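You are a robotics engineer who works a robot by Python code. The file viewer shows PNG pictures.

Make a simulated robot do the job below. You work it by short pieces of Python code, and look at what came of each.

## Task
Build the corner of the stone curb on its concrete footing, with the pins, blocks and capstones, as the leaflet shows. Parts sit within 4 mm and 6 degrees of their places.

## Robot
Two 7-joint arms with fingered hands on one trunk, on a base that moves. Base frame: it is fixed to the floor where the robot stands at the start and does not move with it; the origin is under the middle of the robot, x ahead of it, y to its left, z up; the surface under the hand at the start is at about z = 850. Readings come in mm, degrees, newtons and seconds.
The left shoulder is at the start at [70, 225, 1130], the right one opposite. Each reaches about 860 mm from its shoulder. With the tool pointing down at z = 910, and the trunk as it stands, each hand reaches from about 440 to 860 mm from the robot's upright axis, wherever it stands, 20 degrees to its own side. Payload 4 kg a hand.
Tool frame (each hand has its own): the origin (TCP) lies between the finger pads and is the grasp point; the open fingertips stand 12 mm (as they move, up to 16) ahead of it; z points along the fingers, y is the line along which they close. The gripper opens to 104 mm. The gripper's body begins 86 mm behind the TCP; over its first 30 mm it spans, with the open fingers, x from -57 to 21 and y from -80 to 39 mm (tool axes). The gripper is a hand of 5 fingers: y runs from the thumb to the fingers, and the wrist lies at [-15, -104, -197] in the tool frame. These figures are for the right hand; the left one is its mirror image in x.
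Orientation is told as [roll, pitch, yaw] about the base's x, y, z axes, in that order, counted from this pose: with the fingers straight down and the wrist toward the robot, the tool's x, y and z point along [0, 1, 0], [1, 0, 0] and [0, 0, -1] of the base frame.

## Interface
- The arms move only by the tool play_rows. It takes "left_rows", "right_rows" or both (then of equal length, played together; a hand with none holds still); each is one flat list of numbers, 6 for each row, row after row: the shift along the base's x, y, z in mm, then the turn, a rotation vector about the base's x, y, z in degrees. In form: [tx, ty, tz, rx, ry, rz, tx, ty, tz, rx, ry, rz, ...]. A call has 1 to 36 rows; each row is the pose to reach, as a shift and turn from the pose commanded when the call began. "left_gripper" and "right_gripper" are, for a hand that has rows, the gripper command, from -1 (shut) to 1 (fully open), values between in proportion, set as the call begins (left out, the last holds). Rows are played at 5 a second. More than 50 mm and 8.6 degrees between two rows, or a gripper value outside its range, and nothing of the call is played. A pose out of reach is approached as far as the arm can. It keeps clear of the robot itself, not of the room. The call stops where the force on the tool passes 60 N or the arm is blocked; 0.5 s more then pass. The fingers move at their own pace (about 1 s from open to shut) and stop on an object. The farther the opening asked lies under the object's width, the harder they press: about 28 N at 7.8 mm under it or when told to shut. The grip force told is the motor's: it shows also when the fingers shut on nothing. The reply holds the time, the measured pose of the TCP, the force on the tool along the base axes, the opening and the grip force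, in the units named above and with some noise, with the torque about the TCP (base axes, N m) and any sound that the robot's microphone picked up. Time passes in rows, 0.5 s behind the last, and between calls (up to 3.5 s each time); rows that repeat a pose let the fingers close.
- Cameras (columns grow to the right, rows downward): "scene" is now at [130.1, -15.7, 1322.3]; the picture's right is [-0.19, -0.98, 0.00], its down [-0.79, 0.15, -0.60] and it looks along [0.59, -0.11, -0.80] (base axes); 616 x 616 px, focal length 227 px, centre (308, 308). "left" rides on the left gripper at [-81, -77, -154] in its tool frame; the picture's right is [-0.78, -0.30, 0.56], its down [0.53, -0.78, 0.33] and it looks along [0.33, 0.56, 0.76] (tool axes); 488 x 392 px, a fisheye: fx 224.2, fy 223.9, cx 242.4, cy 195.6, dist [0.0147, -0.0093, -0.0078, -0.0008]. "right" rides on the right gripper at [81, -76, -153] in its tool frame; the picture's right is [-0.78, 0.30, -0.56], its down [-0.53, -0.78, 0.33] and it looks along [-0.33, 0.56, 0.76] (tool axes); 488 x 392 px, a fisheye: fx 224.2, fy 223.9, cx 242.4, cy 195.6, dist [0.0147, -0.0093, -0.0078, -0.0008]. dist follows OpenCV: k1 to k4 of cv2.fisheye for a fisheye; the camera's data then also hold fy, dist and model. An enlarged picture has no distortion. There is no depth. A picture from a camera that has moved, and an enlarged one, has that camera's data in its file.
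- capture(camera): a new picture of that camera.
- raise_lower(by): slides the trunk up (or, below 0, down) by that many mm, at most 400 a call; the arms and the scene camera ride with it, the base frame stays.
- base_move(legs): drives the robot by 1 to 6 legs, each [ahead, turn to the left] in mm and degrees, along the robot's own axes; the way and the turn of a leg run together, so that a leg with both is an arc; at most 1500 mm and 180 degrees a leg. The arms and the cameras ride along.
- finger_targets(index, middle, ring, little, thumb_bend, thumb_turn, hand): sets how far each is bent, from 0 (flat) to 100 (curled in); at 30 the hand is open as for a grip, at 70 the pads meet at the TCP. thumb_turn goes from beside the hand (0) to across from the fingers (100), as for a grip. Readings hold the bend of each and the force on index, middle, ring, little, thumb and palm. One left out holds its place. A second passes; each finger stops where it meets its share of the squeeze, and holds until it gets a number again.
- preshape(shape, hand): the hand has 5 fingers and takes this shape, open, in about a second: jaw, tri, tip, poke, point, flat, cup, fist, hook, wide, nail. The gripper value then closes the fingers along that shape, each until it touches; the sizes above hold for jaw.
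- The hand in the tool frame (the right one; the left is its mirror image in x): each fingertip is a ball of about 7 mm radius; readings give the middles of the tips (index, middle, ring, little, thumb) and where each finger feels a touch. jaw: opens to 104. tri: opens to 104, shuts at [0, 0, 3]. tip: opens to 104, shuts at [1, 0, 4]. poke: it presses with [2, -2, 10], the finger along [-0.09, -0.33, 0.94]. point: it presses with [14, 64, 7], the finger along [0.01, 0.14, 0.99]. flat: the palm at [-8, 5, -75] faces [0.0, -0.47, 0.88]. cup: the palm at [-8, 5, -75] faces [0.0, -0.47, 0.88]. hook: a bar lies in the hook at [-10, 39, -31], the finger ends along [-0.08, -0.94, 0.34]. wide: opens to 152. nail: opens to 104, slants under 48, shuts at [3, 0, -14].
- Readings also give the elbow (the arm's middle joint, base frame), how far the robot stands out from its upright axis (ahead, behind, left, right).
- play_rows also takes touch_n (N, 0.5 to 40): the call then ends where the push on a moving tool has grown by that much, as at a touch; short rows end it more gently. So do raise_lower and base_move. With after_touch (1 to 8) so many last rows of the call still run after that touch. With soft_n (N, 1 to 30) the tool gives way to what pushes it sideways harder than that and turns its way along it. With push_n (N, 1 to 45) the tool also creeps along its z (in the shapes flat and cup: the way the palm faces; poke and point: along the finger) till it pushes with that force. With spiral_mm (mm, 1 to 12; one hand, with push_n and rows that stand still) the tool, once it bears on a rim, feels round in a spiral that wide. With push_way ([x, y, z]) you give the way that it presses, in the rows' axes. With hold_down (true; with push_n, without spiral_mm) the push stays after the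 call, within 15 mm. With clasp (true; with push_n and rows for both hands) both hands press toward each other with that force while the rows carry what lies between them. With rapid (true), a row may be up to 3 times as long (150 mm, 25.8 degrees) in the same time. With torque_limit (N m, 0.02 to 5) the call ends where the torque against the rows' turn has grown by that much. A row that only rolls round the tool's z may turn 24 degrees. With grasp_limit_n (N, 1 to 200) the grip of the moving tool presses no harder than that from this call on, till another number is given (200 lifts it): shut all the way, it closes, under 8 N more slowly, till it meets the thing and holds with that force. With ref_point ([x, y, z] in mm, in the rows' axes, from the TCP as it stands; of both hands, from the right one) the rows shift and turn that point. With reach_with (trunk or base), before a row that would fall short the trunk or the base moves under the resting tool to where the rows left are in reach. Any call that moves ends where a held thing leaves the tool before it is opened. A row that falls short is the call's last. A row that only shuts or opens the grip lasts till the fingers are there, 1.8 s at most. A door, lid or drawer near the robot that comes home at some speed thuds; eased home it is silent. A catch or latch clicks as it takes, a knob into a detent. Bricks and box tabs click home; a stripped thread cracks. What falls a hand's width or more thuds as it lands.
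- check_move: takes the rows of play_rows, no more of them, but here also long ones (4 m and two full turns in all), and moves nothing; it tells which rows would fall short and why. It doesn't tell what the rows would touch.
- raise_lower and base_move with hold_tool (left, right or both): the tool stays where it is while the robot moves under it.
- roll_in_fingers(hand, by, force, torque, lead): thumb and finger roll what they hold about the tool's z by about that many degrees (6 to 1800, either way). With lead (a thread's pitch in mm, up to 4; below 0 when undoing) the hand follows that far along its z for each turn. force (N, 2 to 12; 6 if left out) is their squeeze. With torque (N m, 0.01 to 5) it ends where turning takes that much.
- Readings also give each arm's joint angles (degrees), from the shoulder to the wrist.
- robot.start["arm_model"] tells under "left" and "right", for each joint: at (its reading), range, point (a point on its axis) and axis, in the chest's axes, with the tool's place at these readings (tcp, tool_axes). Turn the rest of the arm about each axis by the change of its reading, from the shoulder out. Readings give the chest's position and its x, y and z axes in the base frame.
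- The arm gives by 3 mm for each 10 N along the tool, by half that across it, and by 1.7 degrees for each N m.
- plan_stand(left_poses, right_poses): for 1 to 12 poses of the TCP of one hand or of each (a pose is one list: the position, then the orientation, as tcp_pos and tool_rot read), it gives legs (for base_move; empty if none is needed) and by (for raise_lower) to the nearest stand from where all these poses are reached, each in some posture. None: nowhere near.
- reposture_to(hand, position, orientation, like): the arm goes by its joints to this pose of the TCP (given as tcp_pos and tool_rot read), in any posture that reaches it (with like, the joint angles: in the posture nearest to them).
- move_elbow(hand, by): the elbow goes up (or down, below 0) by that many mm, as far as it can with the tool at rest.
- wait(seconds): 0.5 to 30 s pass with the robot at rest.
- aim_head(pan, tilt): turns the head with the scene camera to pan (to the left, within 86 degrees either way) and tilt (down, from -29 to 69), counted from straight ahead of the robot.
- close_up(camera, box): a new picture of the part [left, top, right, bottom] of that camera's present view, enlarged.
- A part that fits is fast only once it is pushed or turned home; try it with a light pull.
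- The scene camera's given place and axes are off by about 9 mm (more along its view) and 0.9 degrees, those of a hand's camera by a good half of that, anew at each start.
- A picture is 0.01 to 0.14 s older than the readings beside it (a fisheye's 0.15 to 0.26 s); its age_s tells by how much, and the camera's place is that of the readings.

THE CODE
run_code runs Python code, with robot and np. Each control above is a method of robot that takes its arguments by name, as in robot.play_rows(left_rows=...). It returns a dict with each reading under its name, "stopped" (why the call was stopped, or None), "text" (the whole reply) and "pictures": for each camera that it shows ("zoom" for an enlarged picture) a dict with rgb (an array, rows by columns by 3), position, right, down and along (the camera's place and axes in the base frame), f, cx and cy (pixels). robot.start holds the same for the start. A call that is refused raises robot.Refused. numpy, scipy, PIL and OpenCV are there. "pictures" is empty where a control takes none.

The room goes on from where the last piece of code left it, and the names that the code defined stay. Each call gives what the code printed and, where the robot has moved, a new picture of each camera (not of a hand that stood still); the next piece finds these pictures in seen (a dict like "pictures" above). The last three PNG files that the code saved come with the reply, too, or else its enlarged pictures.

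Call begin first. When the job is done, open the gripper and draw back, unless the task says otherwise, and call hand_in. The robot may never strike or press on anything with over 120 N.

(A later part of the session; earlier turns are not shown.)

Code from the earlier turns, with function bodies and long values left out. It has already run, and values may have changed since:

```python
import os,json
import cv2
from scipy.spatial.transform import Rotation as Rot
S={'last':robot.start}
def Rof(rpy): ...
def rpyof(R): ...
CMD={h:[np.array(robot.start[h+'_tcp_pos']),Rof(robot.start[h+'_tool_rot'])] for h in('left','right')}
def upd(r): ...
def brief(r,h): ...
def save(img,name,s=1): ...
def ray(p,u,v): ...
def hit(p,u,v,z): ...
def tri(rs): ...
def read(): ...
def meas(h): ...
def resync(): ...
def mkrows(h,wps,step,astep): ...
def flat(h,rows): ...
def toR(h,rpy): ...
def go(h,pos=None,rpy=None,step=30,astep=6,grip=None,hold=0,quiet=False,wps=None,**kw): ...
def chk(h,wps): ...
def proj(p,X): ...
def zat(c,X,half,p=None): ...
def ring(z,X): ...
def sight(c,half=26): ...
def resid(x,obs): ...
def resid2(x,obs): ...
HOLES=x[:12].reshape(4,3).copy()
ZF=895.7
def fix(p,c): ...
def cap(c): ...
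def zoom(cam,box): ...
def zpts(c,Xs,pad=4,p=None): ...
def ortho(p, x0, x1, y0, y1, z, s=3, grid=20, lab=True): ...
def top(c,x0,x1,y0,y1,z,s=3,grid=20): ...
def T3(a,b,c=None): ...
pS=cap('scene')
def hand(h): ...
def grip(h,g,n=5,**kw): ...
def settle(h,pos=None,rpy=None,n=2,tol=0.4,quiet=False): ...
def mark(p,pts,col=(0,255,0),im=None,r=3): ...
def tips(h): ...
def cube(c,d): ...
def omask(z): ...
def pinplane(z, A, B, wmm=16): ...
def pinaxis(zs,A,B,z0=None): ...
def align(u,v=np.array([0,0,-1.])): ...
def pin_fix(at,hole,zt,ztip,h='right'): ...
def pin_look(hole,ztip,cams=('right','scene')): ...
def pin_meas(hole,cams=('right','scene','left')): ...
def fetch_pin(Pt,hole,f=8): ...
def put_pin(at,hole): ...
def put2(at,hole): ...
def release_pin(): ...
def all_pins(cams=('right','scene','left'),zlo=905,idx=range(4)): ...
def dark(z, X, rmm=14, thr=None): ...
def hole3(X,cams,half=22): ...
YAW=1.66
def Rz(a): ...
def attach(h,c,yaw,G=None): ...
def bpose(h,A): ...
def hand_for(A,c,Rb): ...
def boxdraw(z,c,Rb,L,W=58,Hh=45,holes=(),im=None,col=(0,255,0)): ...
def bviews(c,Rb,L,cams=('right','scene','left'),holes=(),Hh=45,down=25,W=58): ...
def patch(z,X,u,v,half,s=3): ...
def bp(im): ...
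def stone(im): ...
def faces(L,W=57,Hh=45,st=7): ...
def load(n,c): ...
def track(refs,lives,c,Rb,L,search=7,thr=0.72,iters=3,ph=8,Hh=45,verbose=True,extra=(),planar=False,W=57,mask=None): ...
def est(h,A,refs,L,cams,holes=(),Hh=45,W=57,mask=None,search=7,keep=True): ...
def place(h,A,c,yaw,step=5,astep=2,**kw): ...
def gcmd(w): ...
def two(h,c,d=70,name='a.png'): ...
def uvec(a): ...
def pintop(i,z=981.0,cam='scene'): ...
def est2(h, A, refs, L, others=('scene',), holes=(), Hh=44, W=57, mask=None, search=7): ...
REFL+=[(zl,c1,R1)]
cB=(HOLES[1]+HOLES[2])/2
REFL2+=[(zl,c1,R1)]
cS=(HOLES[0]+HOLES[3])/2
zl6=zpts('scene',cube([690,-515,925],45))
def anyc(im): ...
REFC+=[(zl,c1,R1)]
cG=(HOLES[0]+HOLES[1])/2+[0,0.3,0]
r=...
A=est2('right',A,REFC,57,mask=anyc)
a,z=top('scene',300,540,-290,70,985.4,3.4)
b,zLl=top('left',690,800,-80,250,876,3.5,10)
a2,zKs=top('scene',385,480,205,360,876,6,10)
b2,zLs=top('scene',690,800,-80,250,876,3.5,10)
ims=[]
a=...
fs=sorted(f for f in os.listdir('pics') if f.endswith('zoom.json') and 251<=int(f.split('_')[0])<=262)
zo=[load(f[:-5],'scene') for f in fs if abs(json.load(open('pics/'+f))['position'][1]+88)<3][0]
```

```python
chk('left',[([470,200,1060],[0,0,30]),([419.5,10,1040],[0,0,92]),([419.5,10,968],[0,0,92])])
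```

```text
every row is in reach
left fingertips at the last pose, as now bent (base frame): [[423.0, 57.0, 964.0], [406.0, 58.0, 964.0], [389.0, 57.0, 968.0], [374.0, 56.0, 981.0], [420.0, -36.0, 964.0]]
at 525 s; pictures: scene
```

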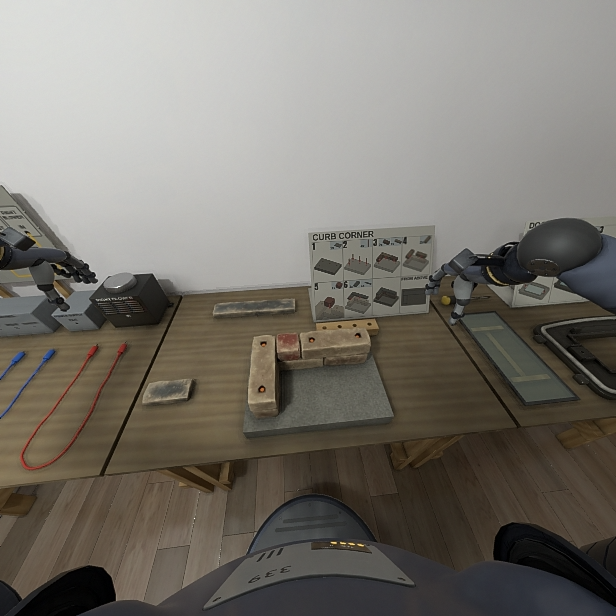

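```python
cS2=np.array([419.42,10.75,985.4]); RS2=Rz(92.36)
zref=zpts('scene',[cS2+RS2@np.array([a*35,b*95,k]) for a in(-1,1) for b in(-1,1) for k in(0,-45)])
cS2,RS2=track(REFL2,[zref],cS2,RS2,177,planar=True)
REF3=[(zref,cS2,RS2)]
go('left',wps=[([470,200,1070],[0,0,30]),([419.5,9.5,1045],[0,0,92.3])],grip=gcmd(78)); go('left',[419.5,9.5,1015],step=10); settle('left',n=1)
r=go('left',[419.5,9.5,968],step=6,touch_n=4); assert not r['stopped']
grip('left',-1,n=8)
def lookS():
    read(); brief(S['last'],'left'); z=zpts('scene',[cS2+RS2@np.array([a*35,b*95,k]) for a in(-1,1) for b in(-1,1) for k in(0,-45)])
    c,R=track(REF3,[z],cS2,RS2,177,planar=True); save(boxdraw(z,np.r_[cS[:2],985.4],Rz(90+YAW),177,58,45,(-60,60)),'a.png',1.4); return c,R
c,R=lookS()
```

```text
track {'right': 0, 'left': 0, 'scene': 87} med res 0.24 c [419.29  10.44 985.4 ] rpy [ 0.    0.   92.38]
left t 529.7 stop None pos [417.6, 11.0, 1044.6] rot [-0.2, 0.0, 92.4] F [0.4, 0.4, -0.8] T [-0.07, 0.01, -0.01] w 80.1 g 0.1
left t 530.8 stop None pos [418.8, 11.8, 1015.0] rot [-0.2, -0.1, 92.5] F [-0.1, -1.2, 0.0] T [-0.03, -0.03, -0.01] w 80.1 g 0.1
left t 532.4 stop None pos [419.2, 9.7, 1014.5] rot [0.4, -0.2, 92.5] F [-1.4, 0.4, -0.1] T [-0.03, 0.05, -0.01] w 80.1 g 0.0
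left t 534.8 stop None pos [419.8, 8.8, 966.8] rot [0.4, -0.2, 92.5] F [-0.7, 0.1, -1.3] T [-0.01, 0.01, -0.03] w 80.1 g 0.1
left t 537.7 stop None pos [419.7, 9.3, 966.8] rot [0.3, -0.2, 92.2] F [-0.9, 0.2, -0.5] T [-0.03, -0.01, -0.12] w 47.7 g 27.8
 w 47.7 g 27.8 ff [14.4, 9.3, 3.6, 0.2, 26.9, 0.1] tips [[-6.2, 34.4, 4.0], [11.3, 34.8, 4.4], [27.0, 36.0, 0.3], [43.3, 36.8, -12.1], [0.1, -31.5, 3.3]]
  left_touch [[-6.4, 31.3, 4.6], [10.4, 31.3, 4.0], [26.8, 30.4, -0.1], [42.8, 30.5, -14.4], [0.1, -27.8, 2.2]]
left t 538.2 stop None pos [419.7, 9.3, 966.7] rot [0.3, -0.2, 92.2] F [0.0, 0.1, 0.0] T [-0.03, -0.01, -0.1] w 47.7 g 28.5
  track {'right': 0, 'left': 0, 'scene': 42} med res 0.05 c [419.26  10.52 985.4 ] rpy [ 0.    0.   92.36]
at 538 s; pictures: scene, left, a.png
```

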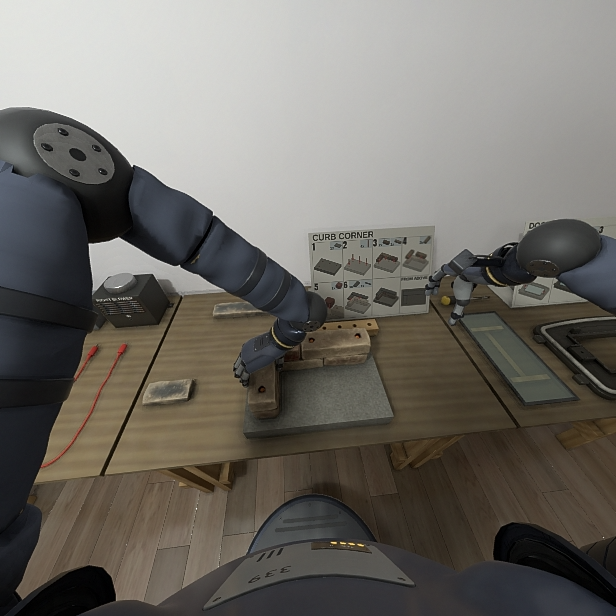

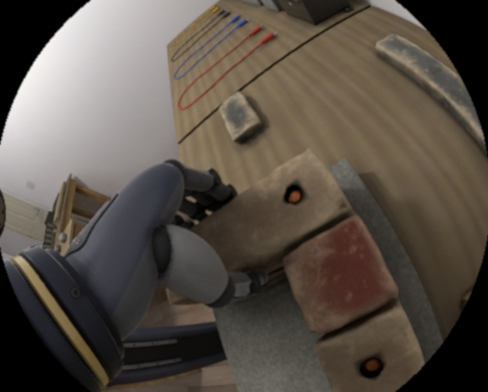

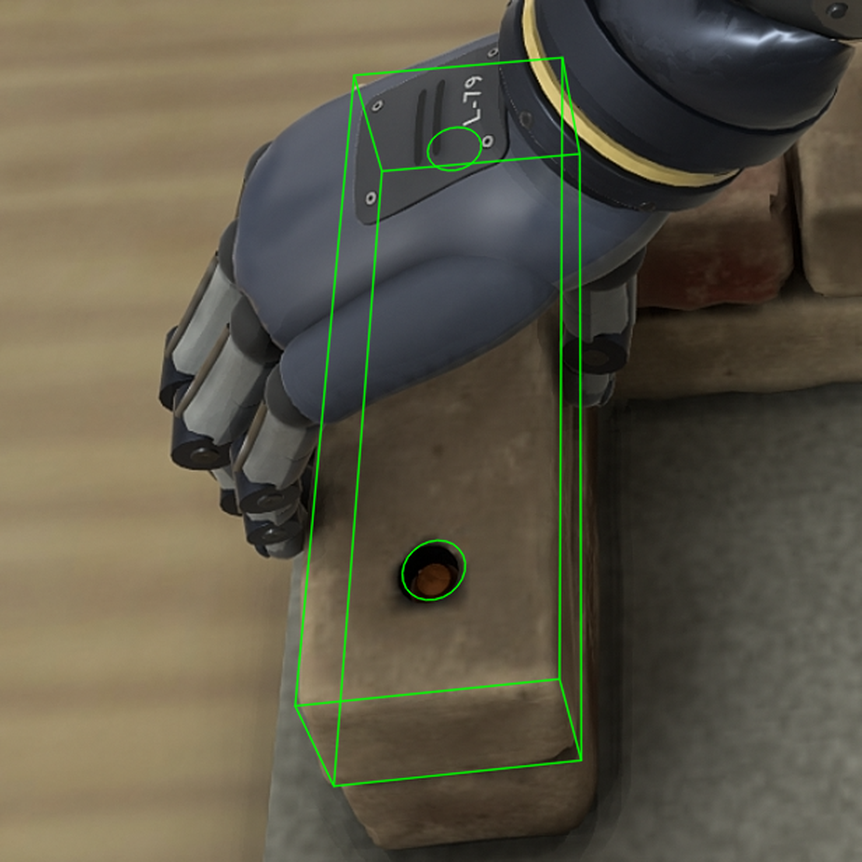

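```python
go('left',CMD['left'][0]+[0.5,0,4.5],Rz(-1.0)@CMD['left'][1],step=1.5,hold=1)
c,R=lookS()
for it in range(3):
    yaw=Rot.from_matrix(R).as_euler('xyz',degrees=True)[2]; d=np.r_[cS[:2]-c[:2],0]; d[0]*=0.5
    if abs(d[1])<0.5 and abs(yaw-90-YAW)<0.4: break
    go('left',CMD['left'][0]+np.clip(d,-2,2),Rz(np.clip(90+YAW-yaw,-1,1))@CMD['left'][1],step=1,hold=1,quiet=True); c,R=lookS()
go('left',CMD['left'][0]+[0,0,-4.5],step=1.5,hold=1)
c,R=lookS()
```

```text
left t 539.7 stop None pos [419.5, 8.6, 968.9] rot [0.2, -0.1, 91.1] F [0.1, 0.2, -10.0] T [0.0, 0.02, 0.01] w 46.4 g 28.3
left t 540.2 stop None pos [419.5, 8.5, 968.8] rot [0.2, -0.1, 91.1] F [0.3, 0.8, -9.8] T [-0.01, -0.01, 0.0] w 46.4 g 28.1
  track {'right': 0, 'left': 0, 'scene': 45} med res 0.08 c [420.7   10.28 985.4 ] rpy [ 0.    0.   92.55]
left t 541.5 stop None pos [420.5, 7.2, 967.7] rot [0.3, 0.1, 90.7] F [-0.3, 0.0, -11.2] T [0.0, -0.03, -0.01] w 46.3 g 27.3
  track {'right': 0, 'left': 0, 'scene': 44} med res 0.07 c [421.     8.82 985.4 ] rpy [ 0.    0.   91.77]
left t 542.6 stop None pos [419.0, 7.7, 966.8] rot [0.1, -0.2, 90.5] F [1.4, -0.4, -0.4] T [-0.01, 0.0, 0.0] w 46.3 g 28.1
left t 543.1 stop None pos [419.0, 7.7, 966.7] rot [0.1, -0.2, 90.5] F [3.2, 0.1, 0.7] T [-0.02, 0.04, 0.01] w 46.3 g 28.2
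  track {'right': 0, 'left': 0, 'scene': 44} med res 0.05 c [420.69   8.58 985.4 ] rpy [ 0.    0.   91.78]
at 543 s; pictures: scene, a.png
```

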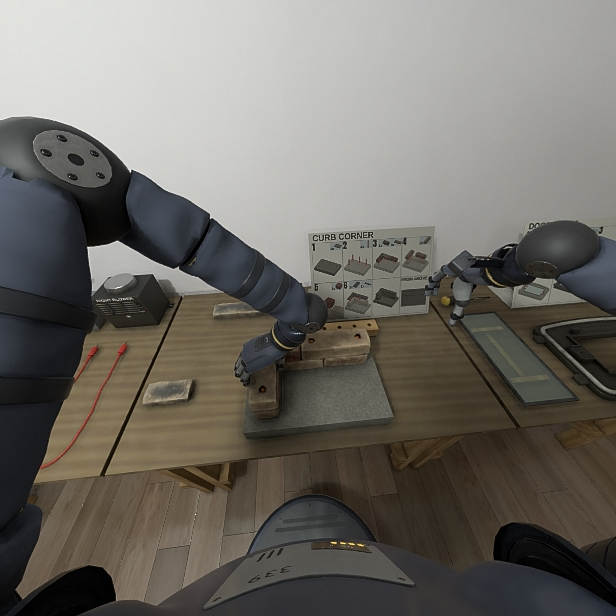

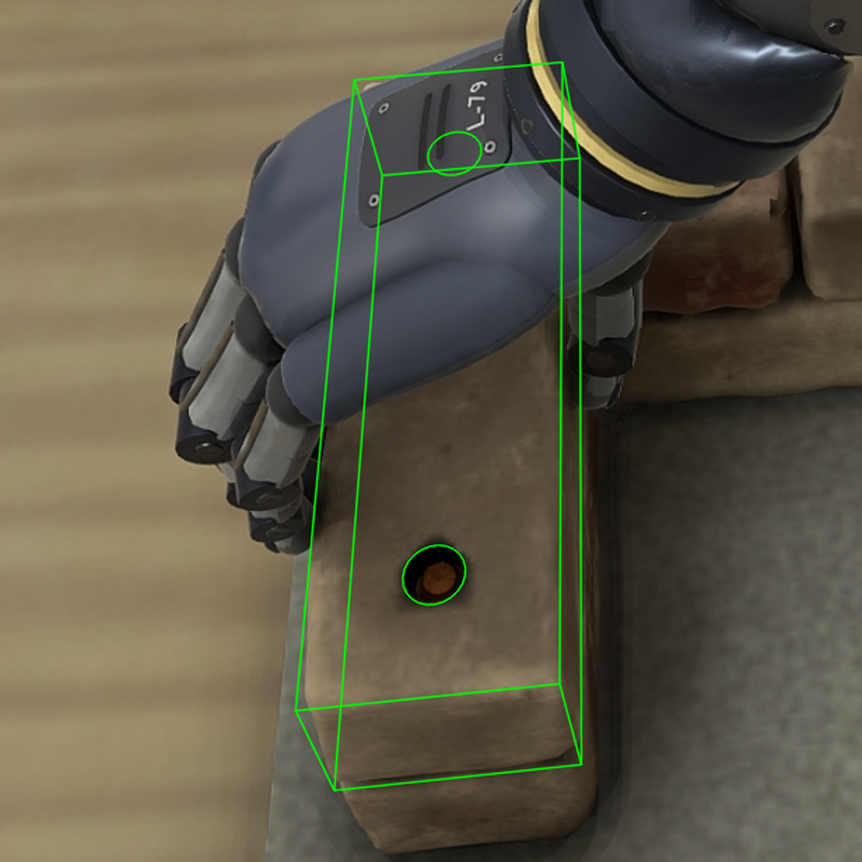

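```python
grip('left',gcmd(78),n=5)
go('left',CMD['left'][0]+[0,0,80],step=15)
go('left',wps=[([470,130,1060],[0,0,45]),([520,230,1060],[0,0,0])]); read()
z=zpts('scene',[cS2+RS2@np.array([a*35,b*95,k]) for a in(-1,1) for b in(-1,1) for k in(0,-45)]); track(REF3,[z],cS2,RS2,177,planar=True)
# leaflet top view -> footing millimetres
src=np.float32([[913,355],[1314,305],[1333,581],[934,636]])/1.4-np.float32([616,0])
dst=np.float32([[0,0],[350,0],[350,230],[0,230]])*3+30
Hm=cv2.getPerspectiveTransform(src,dst); im=cv2.warpPerspective(zl6['rgb'],Hm,(1110,750),flags=cv2.INTER_CUBIC)
im=np.clip((im.astype(float)-30)*3.2,0,255).astype(np.uint8)
for (x0,y0,x1,y1) in [(55-29,55-29,295+29,55+29),(55-29,145-59,55+29,145+59)]: cv2.rectangle(im,(x0*3+30,y0*3+30),(x1*3+30,y1*3+30),(0,255,0),1)
save(im,'a.png')
a,_=top('scene',680,900,-100,260,850.3,2.5); save(a,'b.png')
```

```text
left t 545.0 stop None pos [420.0, 7.3, 966.9] rot [0.1, -0.1, 90.5] F [-0.6, -0.4, 0.2] T [-0.02, 0.0, -0.02] w 78.1 g 0.0
 w 78.1 g 0.0 ff [0.1, 0.0, 0.0, 0.1, 0.1, 0.0] tips [[-5.6, 46.5, 4.1], [10.9, 46.8, 3.9], [26.6, 46.9, 0.0], [42.9, 47.3, -14.0], [0.1, -47.4, 2.6]]
  left_touch [[-6.1, 31.1, 3.1], [10.9, 30.1, 4.8], [26.8, 29.6, 0.4], [41.8, 30.9, -12.1], [-1.1, -28.6, 2.9]]
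left t 546.6 stop None pos [420.0, 6.7, 1047.0] rot [0.1, -0.1, 90.5] F [-0.3, -0.5, 0.3] T [-0.04, 0.02, -0.02] w 78.1 g 0.2
left t 550.3 stop None pos [520.2, 229.0, 1059.6] rot [-0.2, 0.0, -0.1] F [-0.2, -0.5, 0.1] T [-0.01, -0.02, 0.0] w 78.1 g 0.1
  track {'right': 0, 'left': 0, 'scene': 101} med res 0.02 c [420.54   8.56 985.4 ] rpy [ 0.   0.  91.8]
at 551 s; pictures: scene, left, a.png, b.png
```

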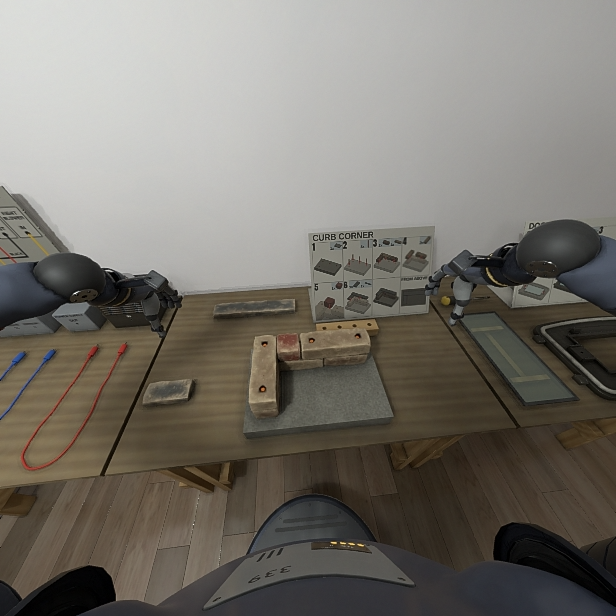

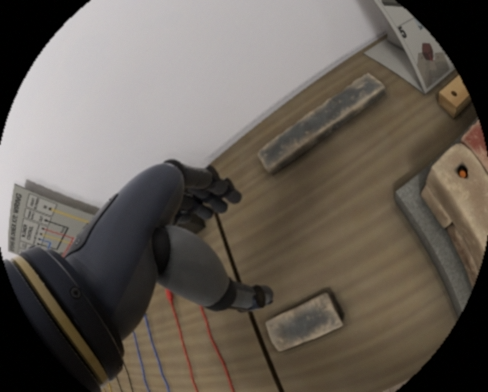

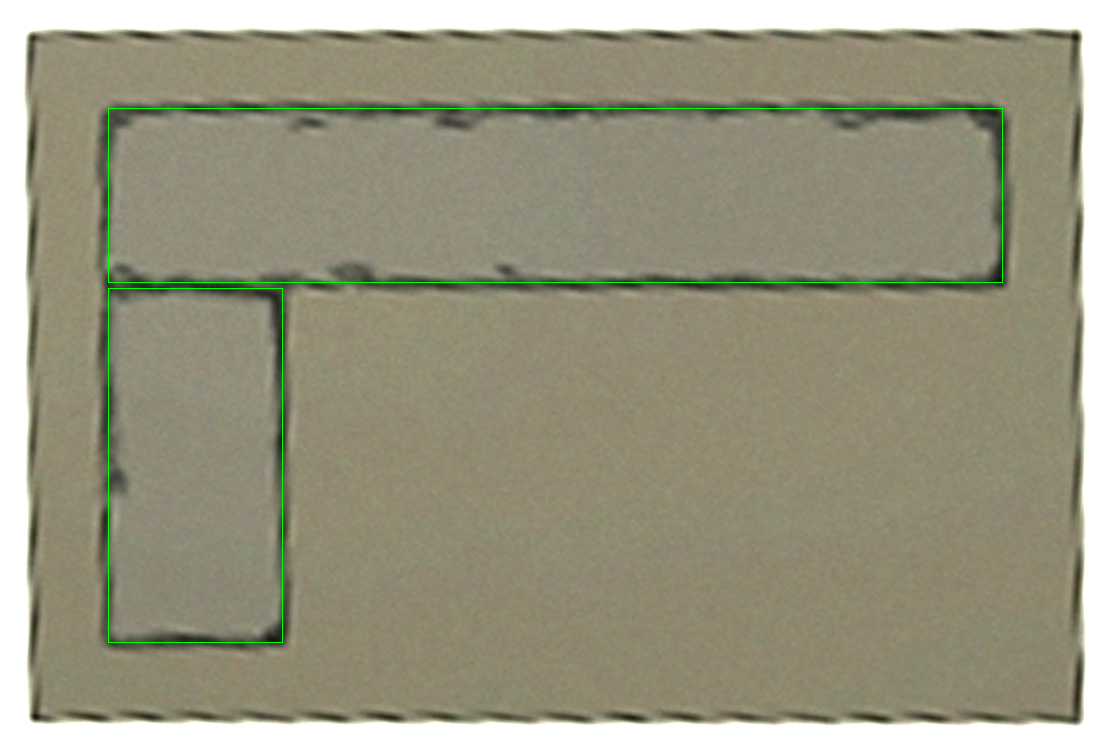

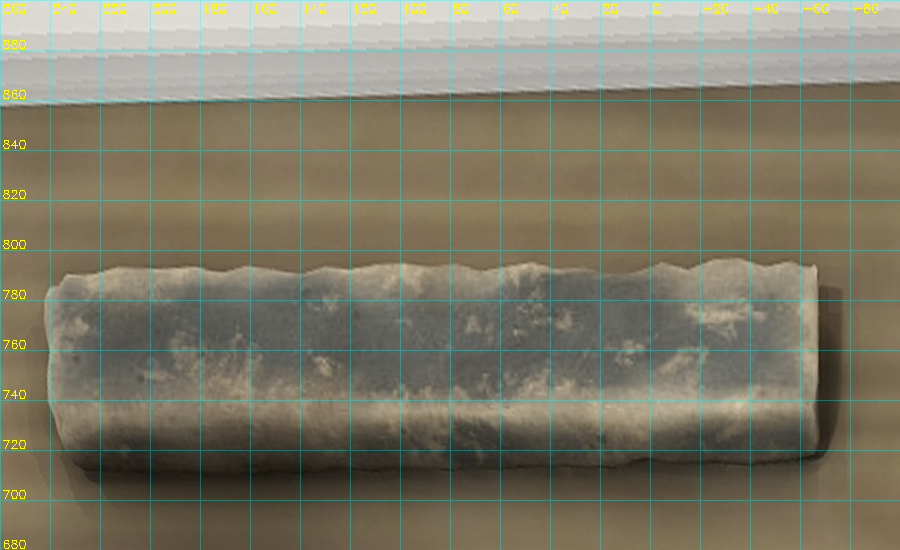

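```python
_faces0=faces
SEL={'f':None}
def faces(L,W=57,Hh=45,st=7):
    if Hh>30: F=_faces0(L,W,Hh,st)
    else:
        F=[];ex,ey,ez=np.eye(3)
        for y in np.arange(-L/2+14,L/2-13,st):
            for x_ in(-14,-7,0,7,14): F.append((np.array([x_,y,0.]),ex,ey,ez))
            for sg in(-1,1): F.append((np.array([sg*W/2,y,-12.5]),ey,ez,sg*ex))
    return [f for f in F if SEL['f'] is None or SEL['f'](f[0])]
def allm(im): return np.ones(im.shape[:2],bool)
cK=np.array([738.3,80.5,875.3]); RK=Rz(1.0)
REFK=[(zLl,cK,RK)]
c_,R_=track(REFK,[zLs],cK,RK,296,Hh=25,planar=True,mask=allm); REFK+=[(zLs,c_,R_)]
go('left',[737,80.5,1000],[0,0,0.3],grip=gcmd(80)); go('left',[737,80.5,910],step=15); settle('left',n=1)
zz=bviews(cK,RK,296,('left','scene'),(),25,0)
for k in zz: track(REFK,[zz[k]],cK,RK,296,Hh=25,planar=True,mask=allm)
r=go('left',[737,80.5,868.5],step=5,touch_n=4); assert not r['stopped']
grip('left',-1,n=8)
def capzoom(h,c,Rb,y0,y1): return zpts(h,[c+Rb@np.array([a*33,b,k]) for a in(-1,1) for b in(y0,y1) for k in(3,-28)])
zl=capzoom('left',cK,RK,-150,0); zsx=capzoom('scene',cK,RK,-150,150)
c1,R1=track(REFK,[zl],cK,RK,296,Hh=25,planar=True,mask=allm); c2,R2=track(REFK,[zsx],cK,RK,296,Hh=25,planar=True,mask=allm)
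save(np.hstack([cv2.resize(boxdraw(z,c,R,296,58,25),(700,700)) for z,c,R in ((zl,c1,R1),(zsx,c2,R2))]),'a.png')
p,R=meas('left'); A=(R.T@(c1-p),R.T@R1)
```

```text
track {'right': 0, 'left': 0, 'scene': 195} med res 0.15 c [737.55  81.18 875.3 ] rpy [0.   0.   0.98]
left t 553.4 stop None pos [736.6, 79.3, 999.1] rot [-0.2, 0.0, 0.0] F [0.1, 0.3, -0.3] T [0.0, -0.02, 0.0] w 79.7 g 0.2
left t 555.0 stop None pos [736.8, 79.3, 908.2] rot [-0.2, 0.0, 0.0] F [0.4, -1.1, -0.2] T [0.02, 0.03, -0.02] w 79.7 g 0.1
left t 556.7 stop None pos [737.5, 79.2, 911.0] rot [0.5, -0.1, 0.6] F [0.2, -0.5, -1.2] T [-0.02, 0.0, 0.03] w 79.7 g 0.0
  track {'right': 0, 'left': 130, 'scene': 0} med res 0.15 c [739.24  80.59 875.3 ] rpy [0.   0.   0.91]
  track {'right': 0, 'left': 0, 'scene': 205} med res 0.02 c [737.43  81.21 875.3 ] rpy [0.   0.   0.98]
left t 558.8 stop None pos [737.7, 80.3, 869.5] rot [0.5, -0.1, 0.6] F [-0.5, 0.5, 0.0] T [-0.02, -0.01, 0.02] w 79.7 g 0.1
left t 561.8 stop None pos [737.8, 80.4, 869.9] rot [0.4, -0.1, 0.4] F [1.4, 0.5, 0.8] T [0.03, 0.0, -0.09] w 47.6 g 28.0
 w 47.6 g 28.0 ff [15.9, 8.0, 4.4, 0.0, 26.7, 0.0] tips [[-6.4, 35.5, 4.4], [11.5, 35.6, 4.2], [27.2, 34.5, -0.3], [42.0, 30.3, -12.3], [0.5, -32.7, 2.9]]
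  left_touch [[-6.3, 31.0, 4.1], [10.5, 31.0, 4.8], [26.9, 30.9, -0.5], None, [0.6, -28.0, 3.3]]
  track {'right': 0, 'left': 104, 'scene': 0} med res 0.07 c [739.09  80.96 875.3 ] rpy [0.   0.   0.82]
  track {'right': 0, 'left': 0, 'scene': 198} med res 0.03 c [737.46  81.18 875.3 ] rpy [0.   0.   0.98]
at 562 s; pictures: scene, left, b.png, a.png
```

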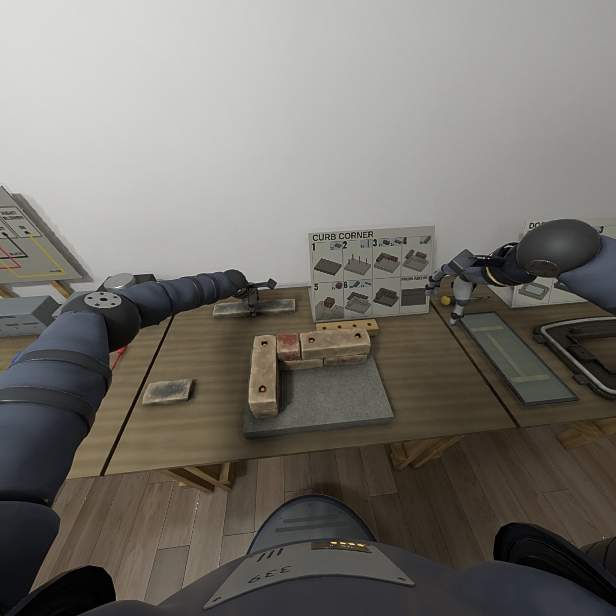

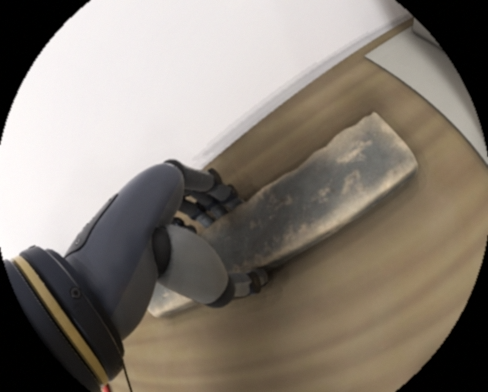

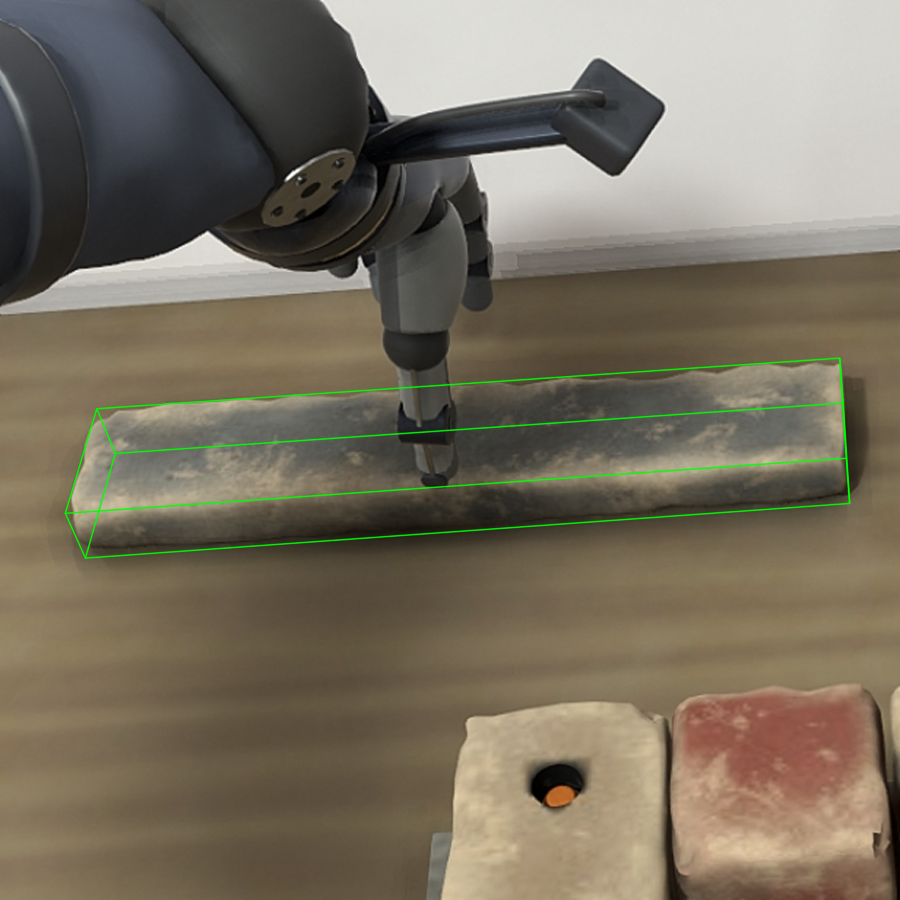

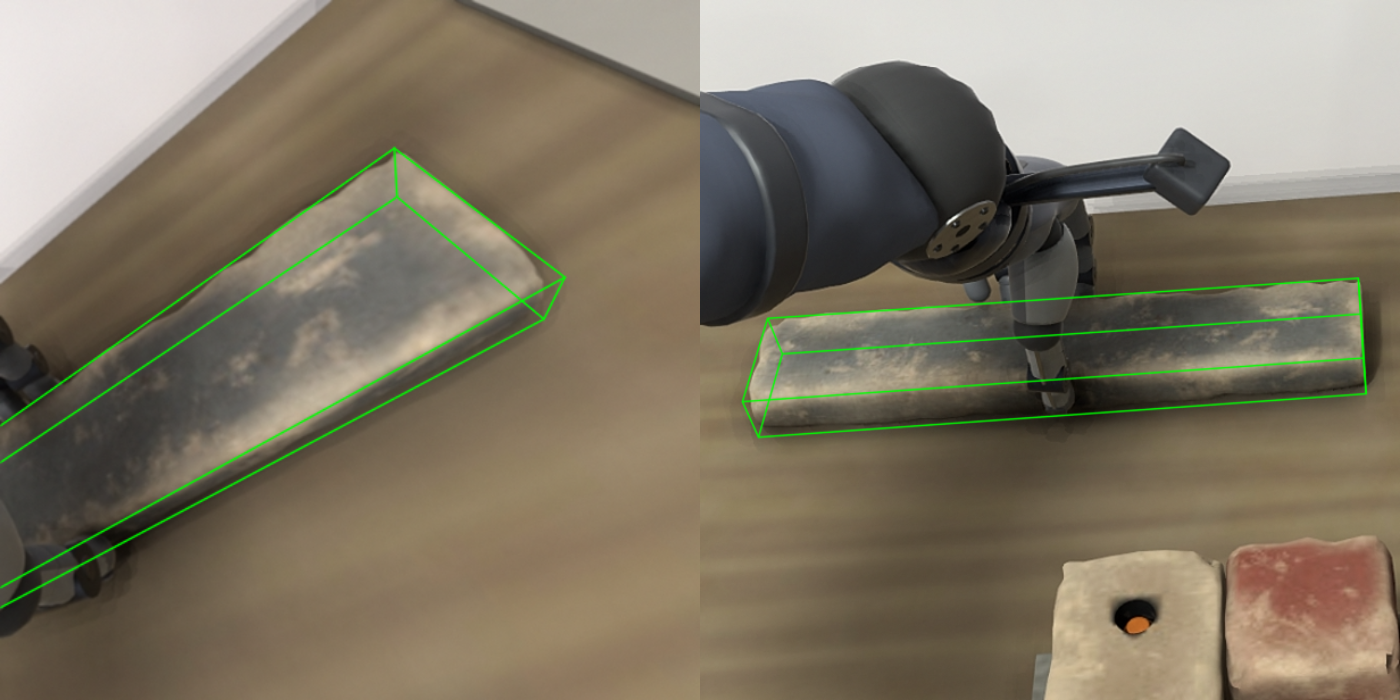

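```python
ZK=(zl,c1,R1)
def estK(h,A,refs,zref,L,yr,show=True):
    read(); c,Rb=bpose(h,A)
    zh=capzoom(h,c,Rb,*yr); zsx=capzoom('scene',c,Rb,-L/2-3,L/2+3)
    SEL['f']=lambda X: yr[0]-1<=X[1]<=yr[1]-14
    c0,R0_=track([zref],[zh],c,Rb,L,Hh=25,mask=allm); SEL['f']=None
    cs,Rs=track(refs,[zsx],c0,R0_,L,Hh=25,mask=allm,planar=True)
    cm=(c0+cs)/2; Rm=Rot.from_matrix(np.array([R0_,Rs])).mean().as_matrix()
    save(np.hstack([cv2.resize(boxdraw(z,cm,Rm,L,58,25),(750,750)) for z in (zh,zsx)]),'a.png')
    S['E']=[(c0,R0_),(cs,Rs)]; p,R=meas(h); return (R.T@(cm-p),R.T@Rm)
go('left',CMD['left'][0]+[0,0,18],step=3); hand('left')
A=estK('left',A,REFK,ZK,296,(-150,0)); hand('left')
```

```text
left t 564.2 stop None pos [738.6, 81.0, 886.9] rot [0.4, 0.0, 0.6] F [-0.2, 0.6, -9.7] T [0.0, -0.02, 0.02] w 46.5 g 28.4
 w 46.5 g 28.4 ff [14.6, 7.5, 4.4, 0.1, 26.4, 0.0] tips [[-6.4, 35.5, 4.4], [11.5, 35.6, 4.2], [27.3, 35.2, 0.7], [42.0, 30.3, -12.3], [-0.3, -32.5, 2.9]]
  left_touch [[-6.2, 31.3, 3.9], [11.3, 30.0, 3.9], [27.5, 30.5, 1.5], None, [-0.8, -27.4, 3.2]]
  track {'right': 0, 'left': 90, 'scene': 0} med res 0.02 c [736.73  81.14 892.72] rpy [ 0.12 -0.28  1.86]
  track {'right': 0, 'left': 0, 'scene': 192} med res 0.14 c [735.5   81.09 892.72] rpy [ 0.12 -0.28  1.9 ]
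 w 46.5 g 28.0 ff [14.5, 7.6, 4.3, 0.0, 26.4, 0.0] tips [[-6.4, 35.5, 4.4], [11.5, 35.6, 4.2], [27.3, 35.2, 0.7], [42.0, 30.3, -12.3], [-0.3, -32.5, 2.9]]
  left_touch [[-6.2, 30.8, 4.0], [11.2, 29.5, 3.5], [27.7, 30.6, 0.8], None, [-1.3, -28.2, 3.3]]
at 565 s; pictures: scene, left, a.png
```

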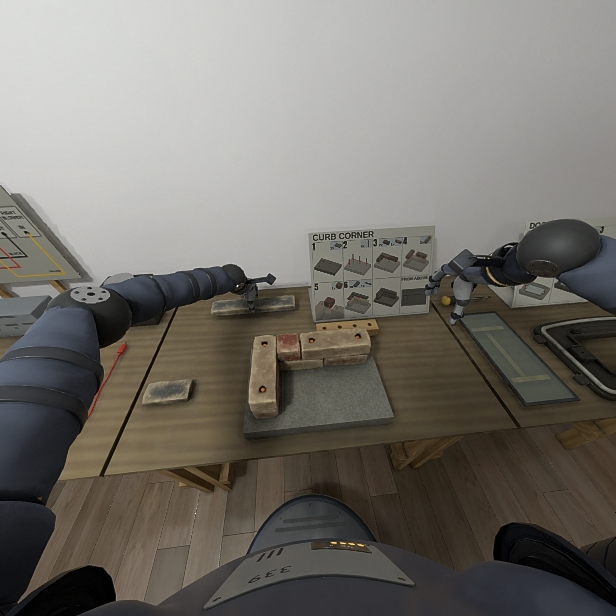

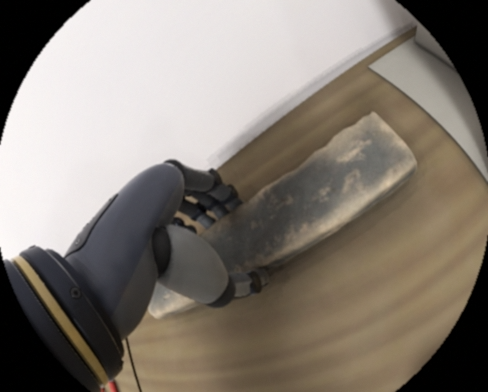

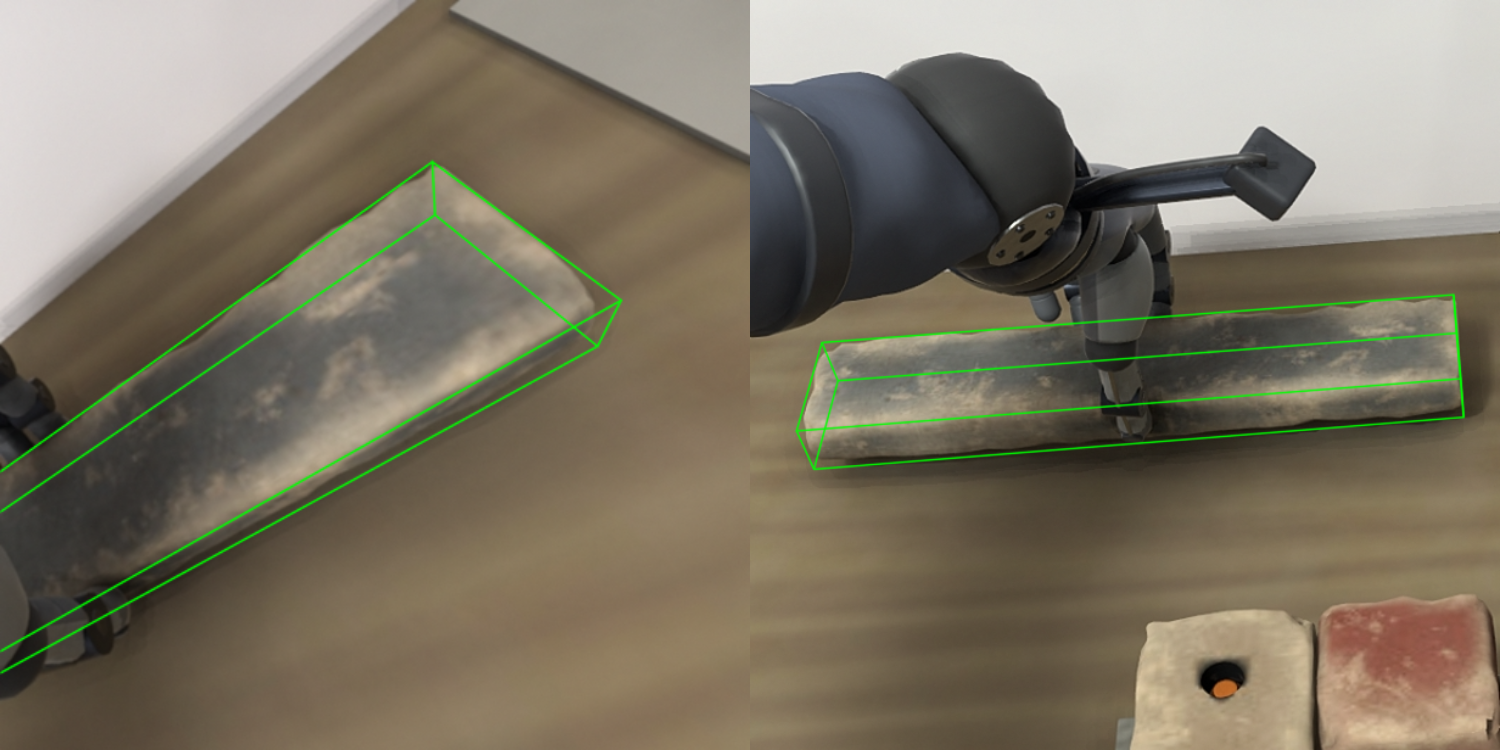

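```python
go('left',[725,80.5,1035],step=15)
go('left',[560,70,1035],step=18)
P,Q=hand_for(A,[HOLES[1][0],HOLES[1][1],1036],Rz(YAW)); go('left',P,Q,step=16)
A=estK('left',A,REFK,ZK,296,(-150,0))
place('left',A,[HOLES[1][0],HOLES[1][1],1016],YAW,hold=1)
A=estK('left',A,REFK,ZK,296,(-150,0)); hand('left')
```

```text
left t 567.2 stop None pos [725.7, 80.2, 1035.0] rot [0.4, 0.1, 0.6] F [-0.8, -0.5, -9.3] T [0.0, 0.03, -0.01] w 46.2 g 27.6
left t 570.3 stop None pos [559.3, 70.6, 1037.1] rot [0.4, 0.0, 0.6] F [0.2, -0.2, -8.3] T [0.01, 0.02, -0.04] w 46.2 g 28.5
left t 573.5 stop None pos [487.0, -108.5, 1031.5] rot [0.6, 0.2, 0.6] F [0.3, -0.2, -9.1] T [-0.04, 0.0, -0.01] w 46.0 g 28.1
  track {'right': 0, 'left': 90, 'scene': 0} med res 0.03 c [ 487.09 -110.21 1035.37] rpy [ 2.02 -0.22  3.78]
  track {'right': 0, 'left': 0, 'scene': 184} med res 0.19 c [ 485.49 -109.58 1035.37] rpy [ 2.02 -0.22  4.02]
left t 575.2 stop None pos [481.8, -109.4, 1011.5] rot [-1.3, 0.7, -1.3] F [-0.4, -1.1, -9.8] T [0.01, 0.01, 0.0] w 46.0 g 27.7
  track {'right': 0, 'left': 90, 'scene': 0} med res 0.02 c [ 483.03 -109.67 1016.84] rpy [0.05 0.42 0.27]
  track {'right': 0, 'left': 0, 'scene': 190} med res 0.09 c [ 482.16 -108.62 1016.84] rpy [0.05 0.42 0.17]
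 w 46.0 g 27.7 ff [14.3, 8.0, 4.8, 0.0, 27.0, 0.0] tips [[-5.0, 34.3, 3.9], [11.6, 34.2, 4.5], [26.5, 34.4, 0.2], [42.0, 30.3, -12.3], [0.3, -33.0, 3.5]]
  left_touch [[-5.0, 30.4, 4.0], [11.4, 29.3, 4.0], [26.9, 29.4, -0.3], None, [-0.1, -27.9, 2.5]]
at 576 s; pictures: scene, left, a.png
```

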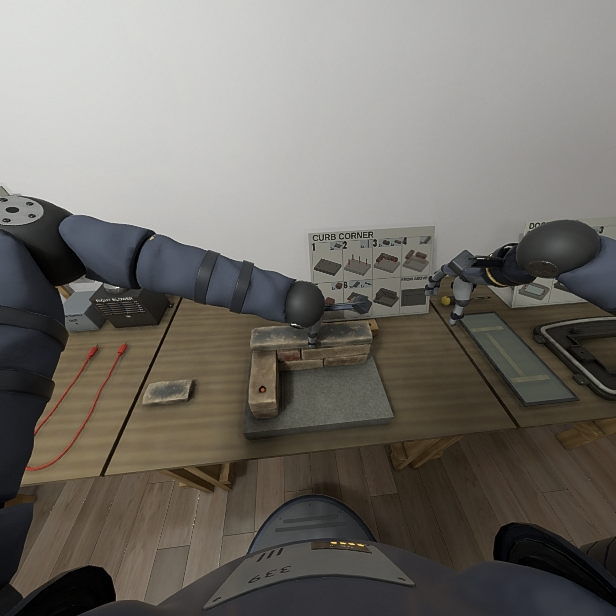

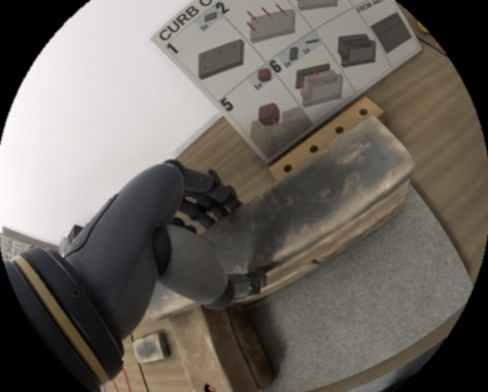

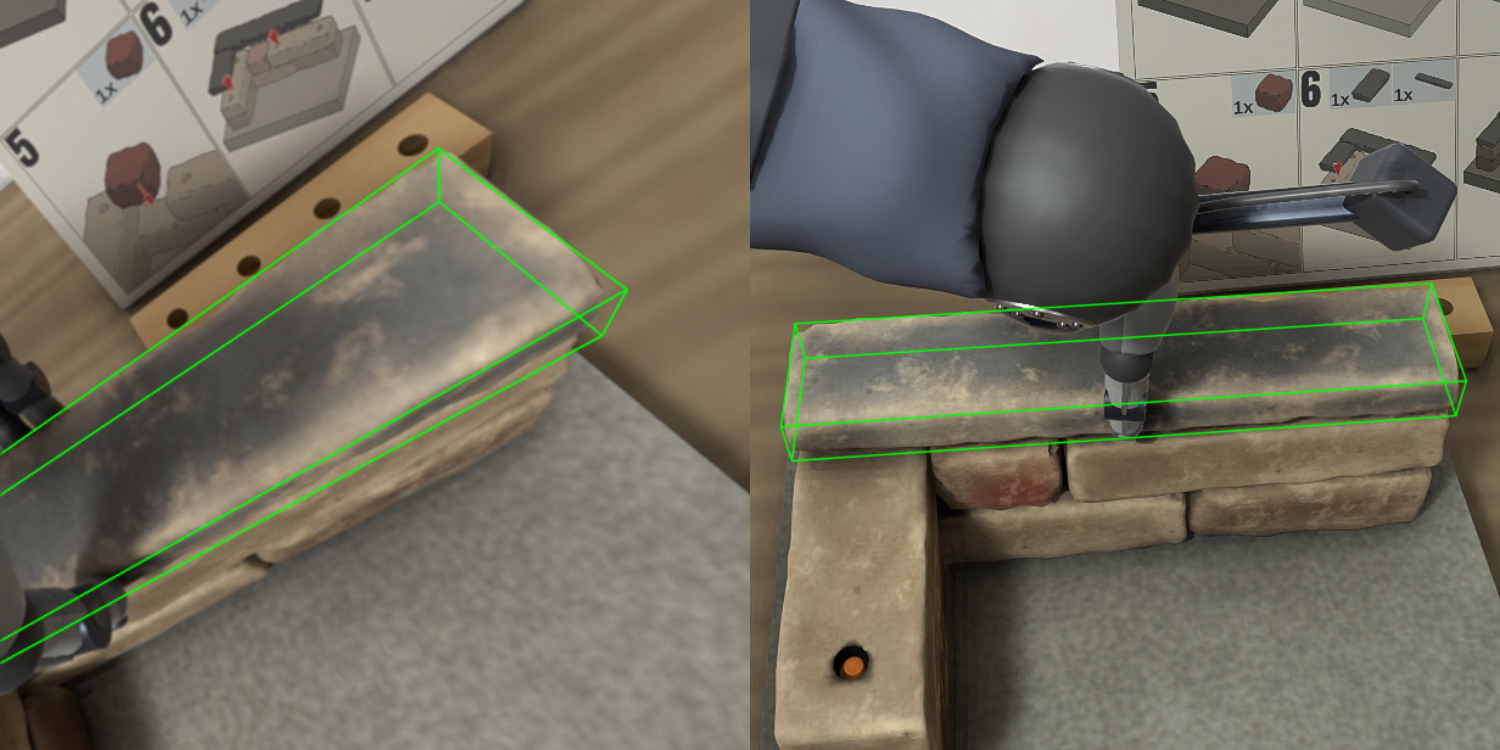

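```python
upd(robot.wait(seconds=1.5))
A=estK('left',A,REFK,ZK,296,(-150,0))
def nudge(h,A,tgt,yaw,gain=1.0,n=5):
    c,Rb=bpose(h,A); rv=Rot.from_matrix(Rz(yaw)@Rb.T).as_rotvec()*gain; d=(np.array(tgt)-c)*gain
    P=CMD[h][0]+d; Q=Rot.from_rotvec(rv).as_matrix()@CMD[h][1]
    return go(h,P,Q,step=max(np.linalg.norm(d)/n,0.01),astep=max(np.degrees(np.linalg.norm(rv))/n,0.01),hold=2)
nudge('left',A,[HOLES[1][0],HOLES[1][1],1014],YAW,0.9)
A=estK('left',A,REFK,ZK,296,(-150,0))
```

```text
track {'right': 0, 'left': 90, 'scene': 0} med res 0.02 c [ 483.03 -109.85 1016.95] rpy [ 0.14  0.43 -0.06]
  track {'right': 0, 'left': 0, 'scene': 188} med res 0.06 c [ 482.19 -108.46 1016.95] rpy [ 0.14  0.43 -1.43]
left t 579.2 stop None pos [483.9, -108.9, 1008.8] rot [-1.4, 0.1, 0.6] F [0.4, -0.1, -8.0] T [-0.02, 0.0, 0.01] w 46.0 g 28.2
  track {'right': 0, 'left': 90, 'scene': 0} med res 0.02 c [ 484.35 -109.09 1013.92] rpy [ 0.03 -0.03  0.89]
  track {'right': 0, 'left': 0, 'scene': 187} med res 0.07 c [ 482.73 -108.99 1013.92] rpy [ 0.03 -0.03  0.93]
at 580 s; pictures: scene, a.png
```

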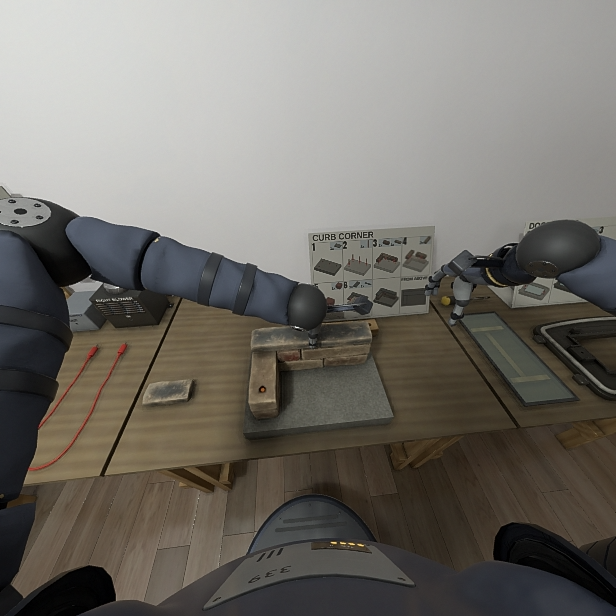

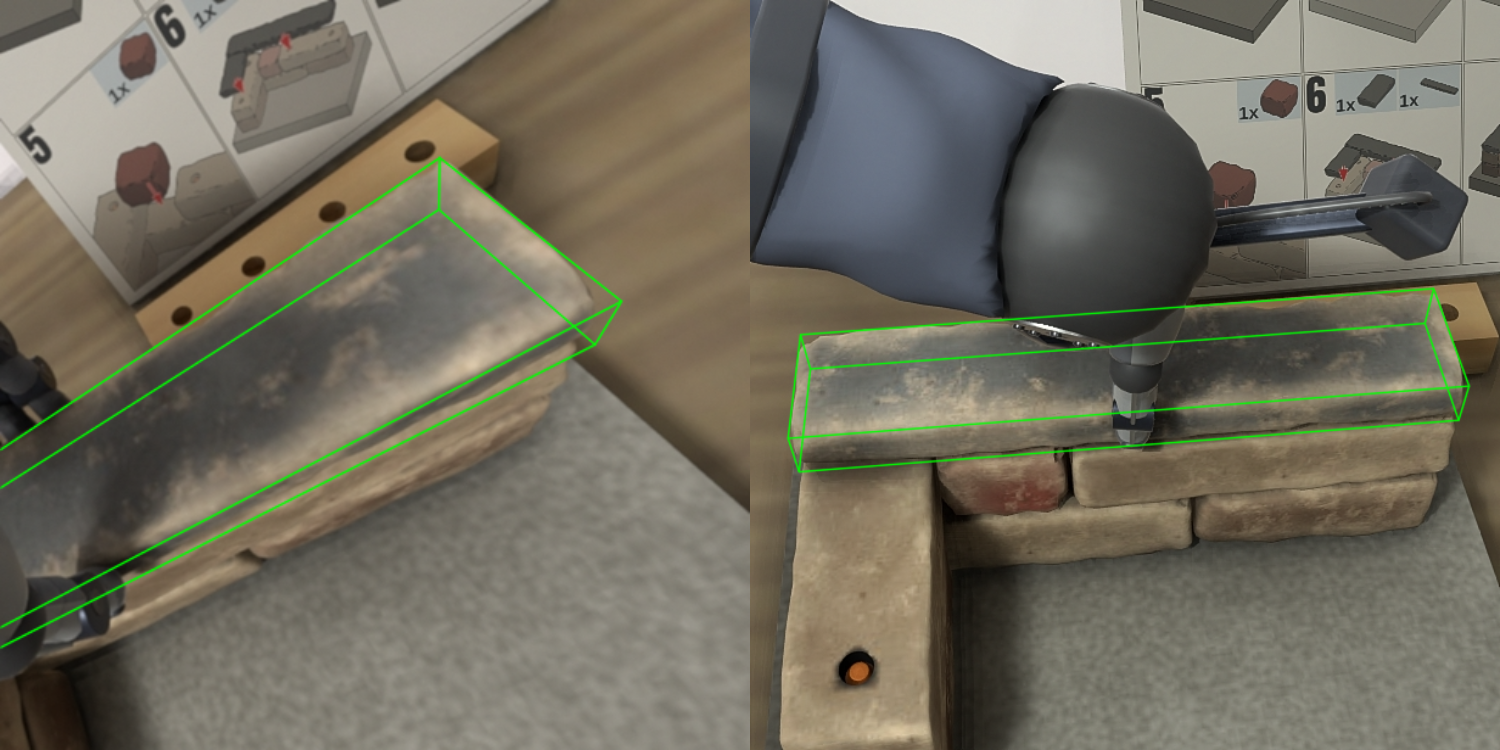

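```python
r=go('left',CMD['left'][0]+[0.3,0,-5.5],step=1,hold=2)
A=estK('left',A,REFK,ZK,296,(-150,0)); brief(S['last'],'left')
A=estK('left',A,REFK,ZK,296,(-150,0)); brief(S['last'],'left')
```

```text
left t 581.4 stop None pos [484.4, -108.4, 1005.6] rot [-1.4, 0.1, 0.5] F [-0.5, -0.5, -6.2] T [0.03, 0.08, 0.0] w 46.2 g 28.2
  track {'right': 0, 'left': 90, 'scene': 0} med res 0.02 c [ 484.24 -111.1  1010.62] rpy [-0.03 -0.15  1.93]
  track {'right': 0, 'left': 0, 'scene': 184} med res 0.14 c [ 482.87 -109.43 1010.62] rpy [-0.03 -0.15  1.97]
left t 581.9 stop None pos [484.4, -108.3, 1005.6] rot [-1.4, 0.1, 0.5] F [-0.6, -0.2, -6.4] T [-0.01, 0.0, -0.01] w 46.2 g 28.3
  track {'right': 0, 'left': 90, 'scene': 0} med res 0.02 c [ 484.2  -111.1  1010.63] rpy [-0.04 -0.11  1.93]
  track {'right': 0, 'left': 0, 'scene': 185} med res 0.14 c [ 482.86 -109.4  1010.63] rpy [-0.04 -0.11  1.97]
left t 582.4 stop None pos [484.4, -108.3, 1005.6] rot [-1.4, 0.1, 0.5] F [0.0, 0.4, -5.5] T [-0.03, 0.04, -0.02] w 46.2 g 28.2
at 582 s; pictures: scene, left, a.png
```

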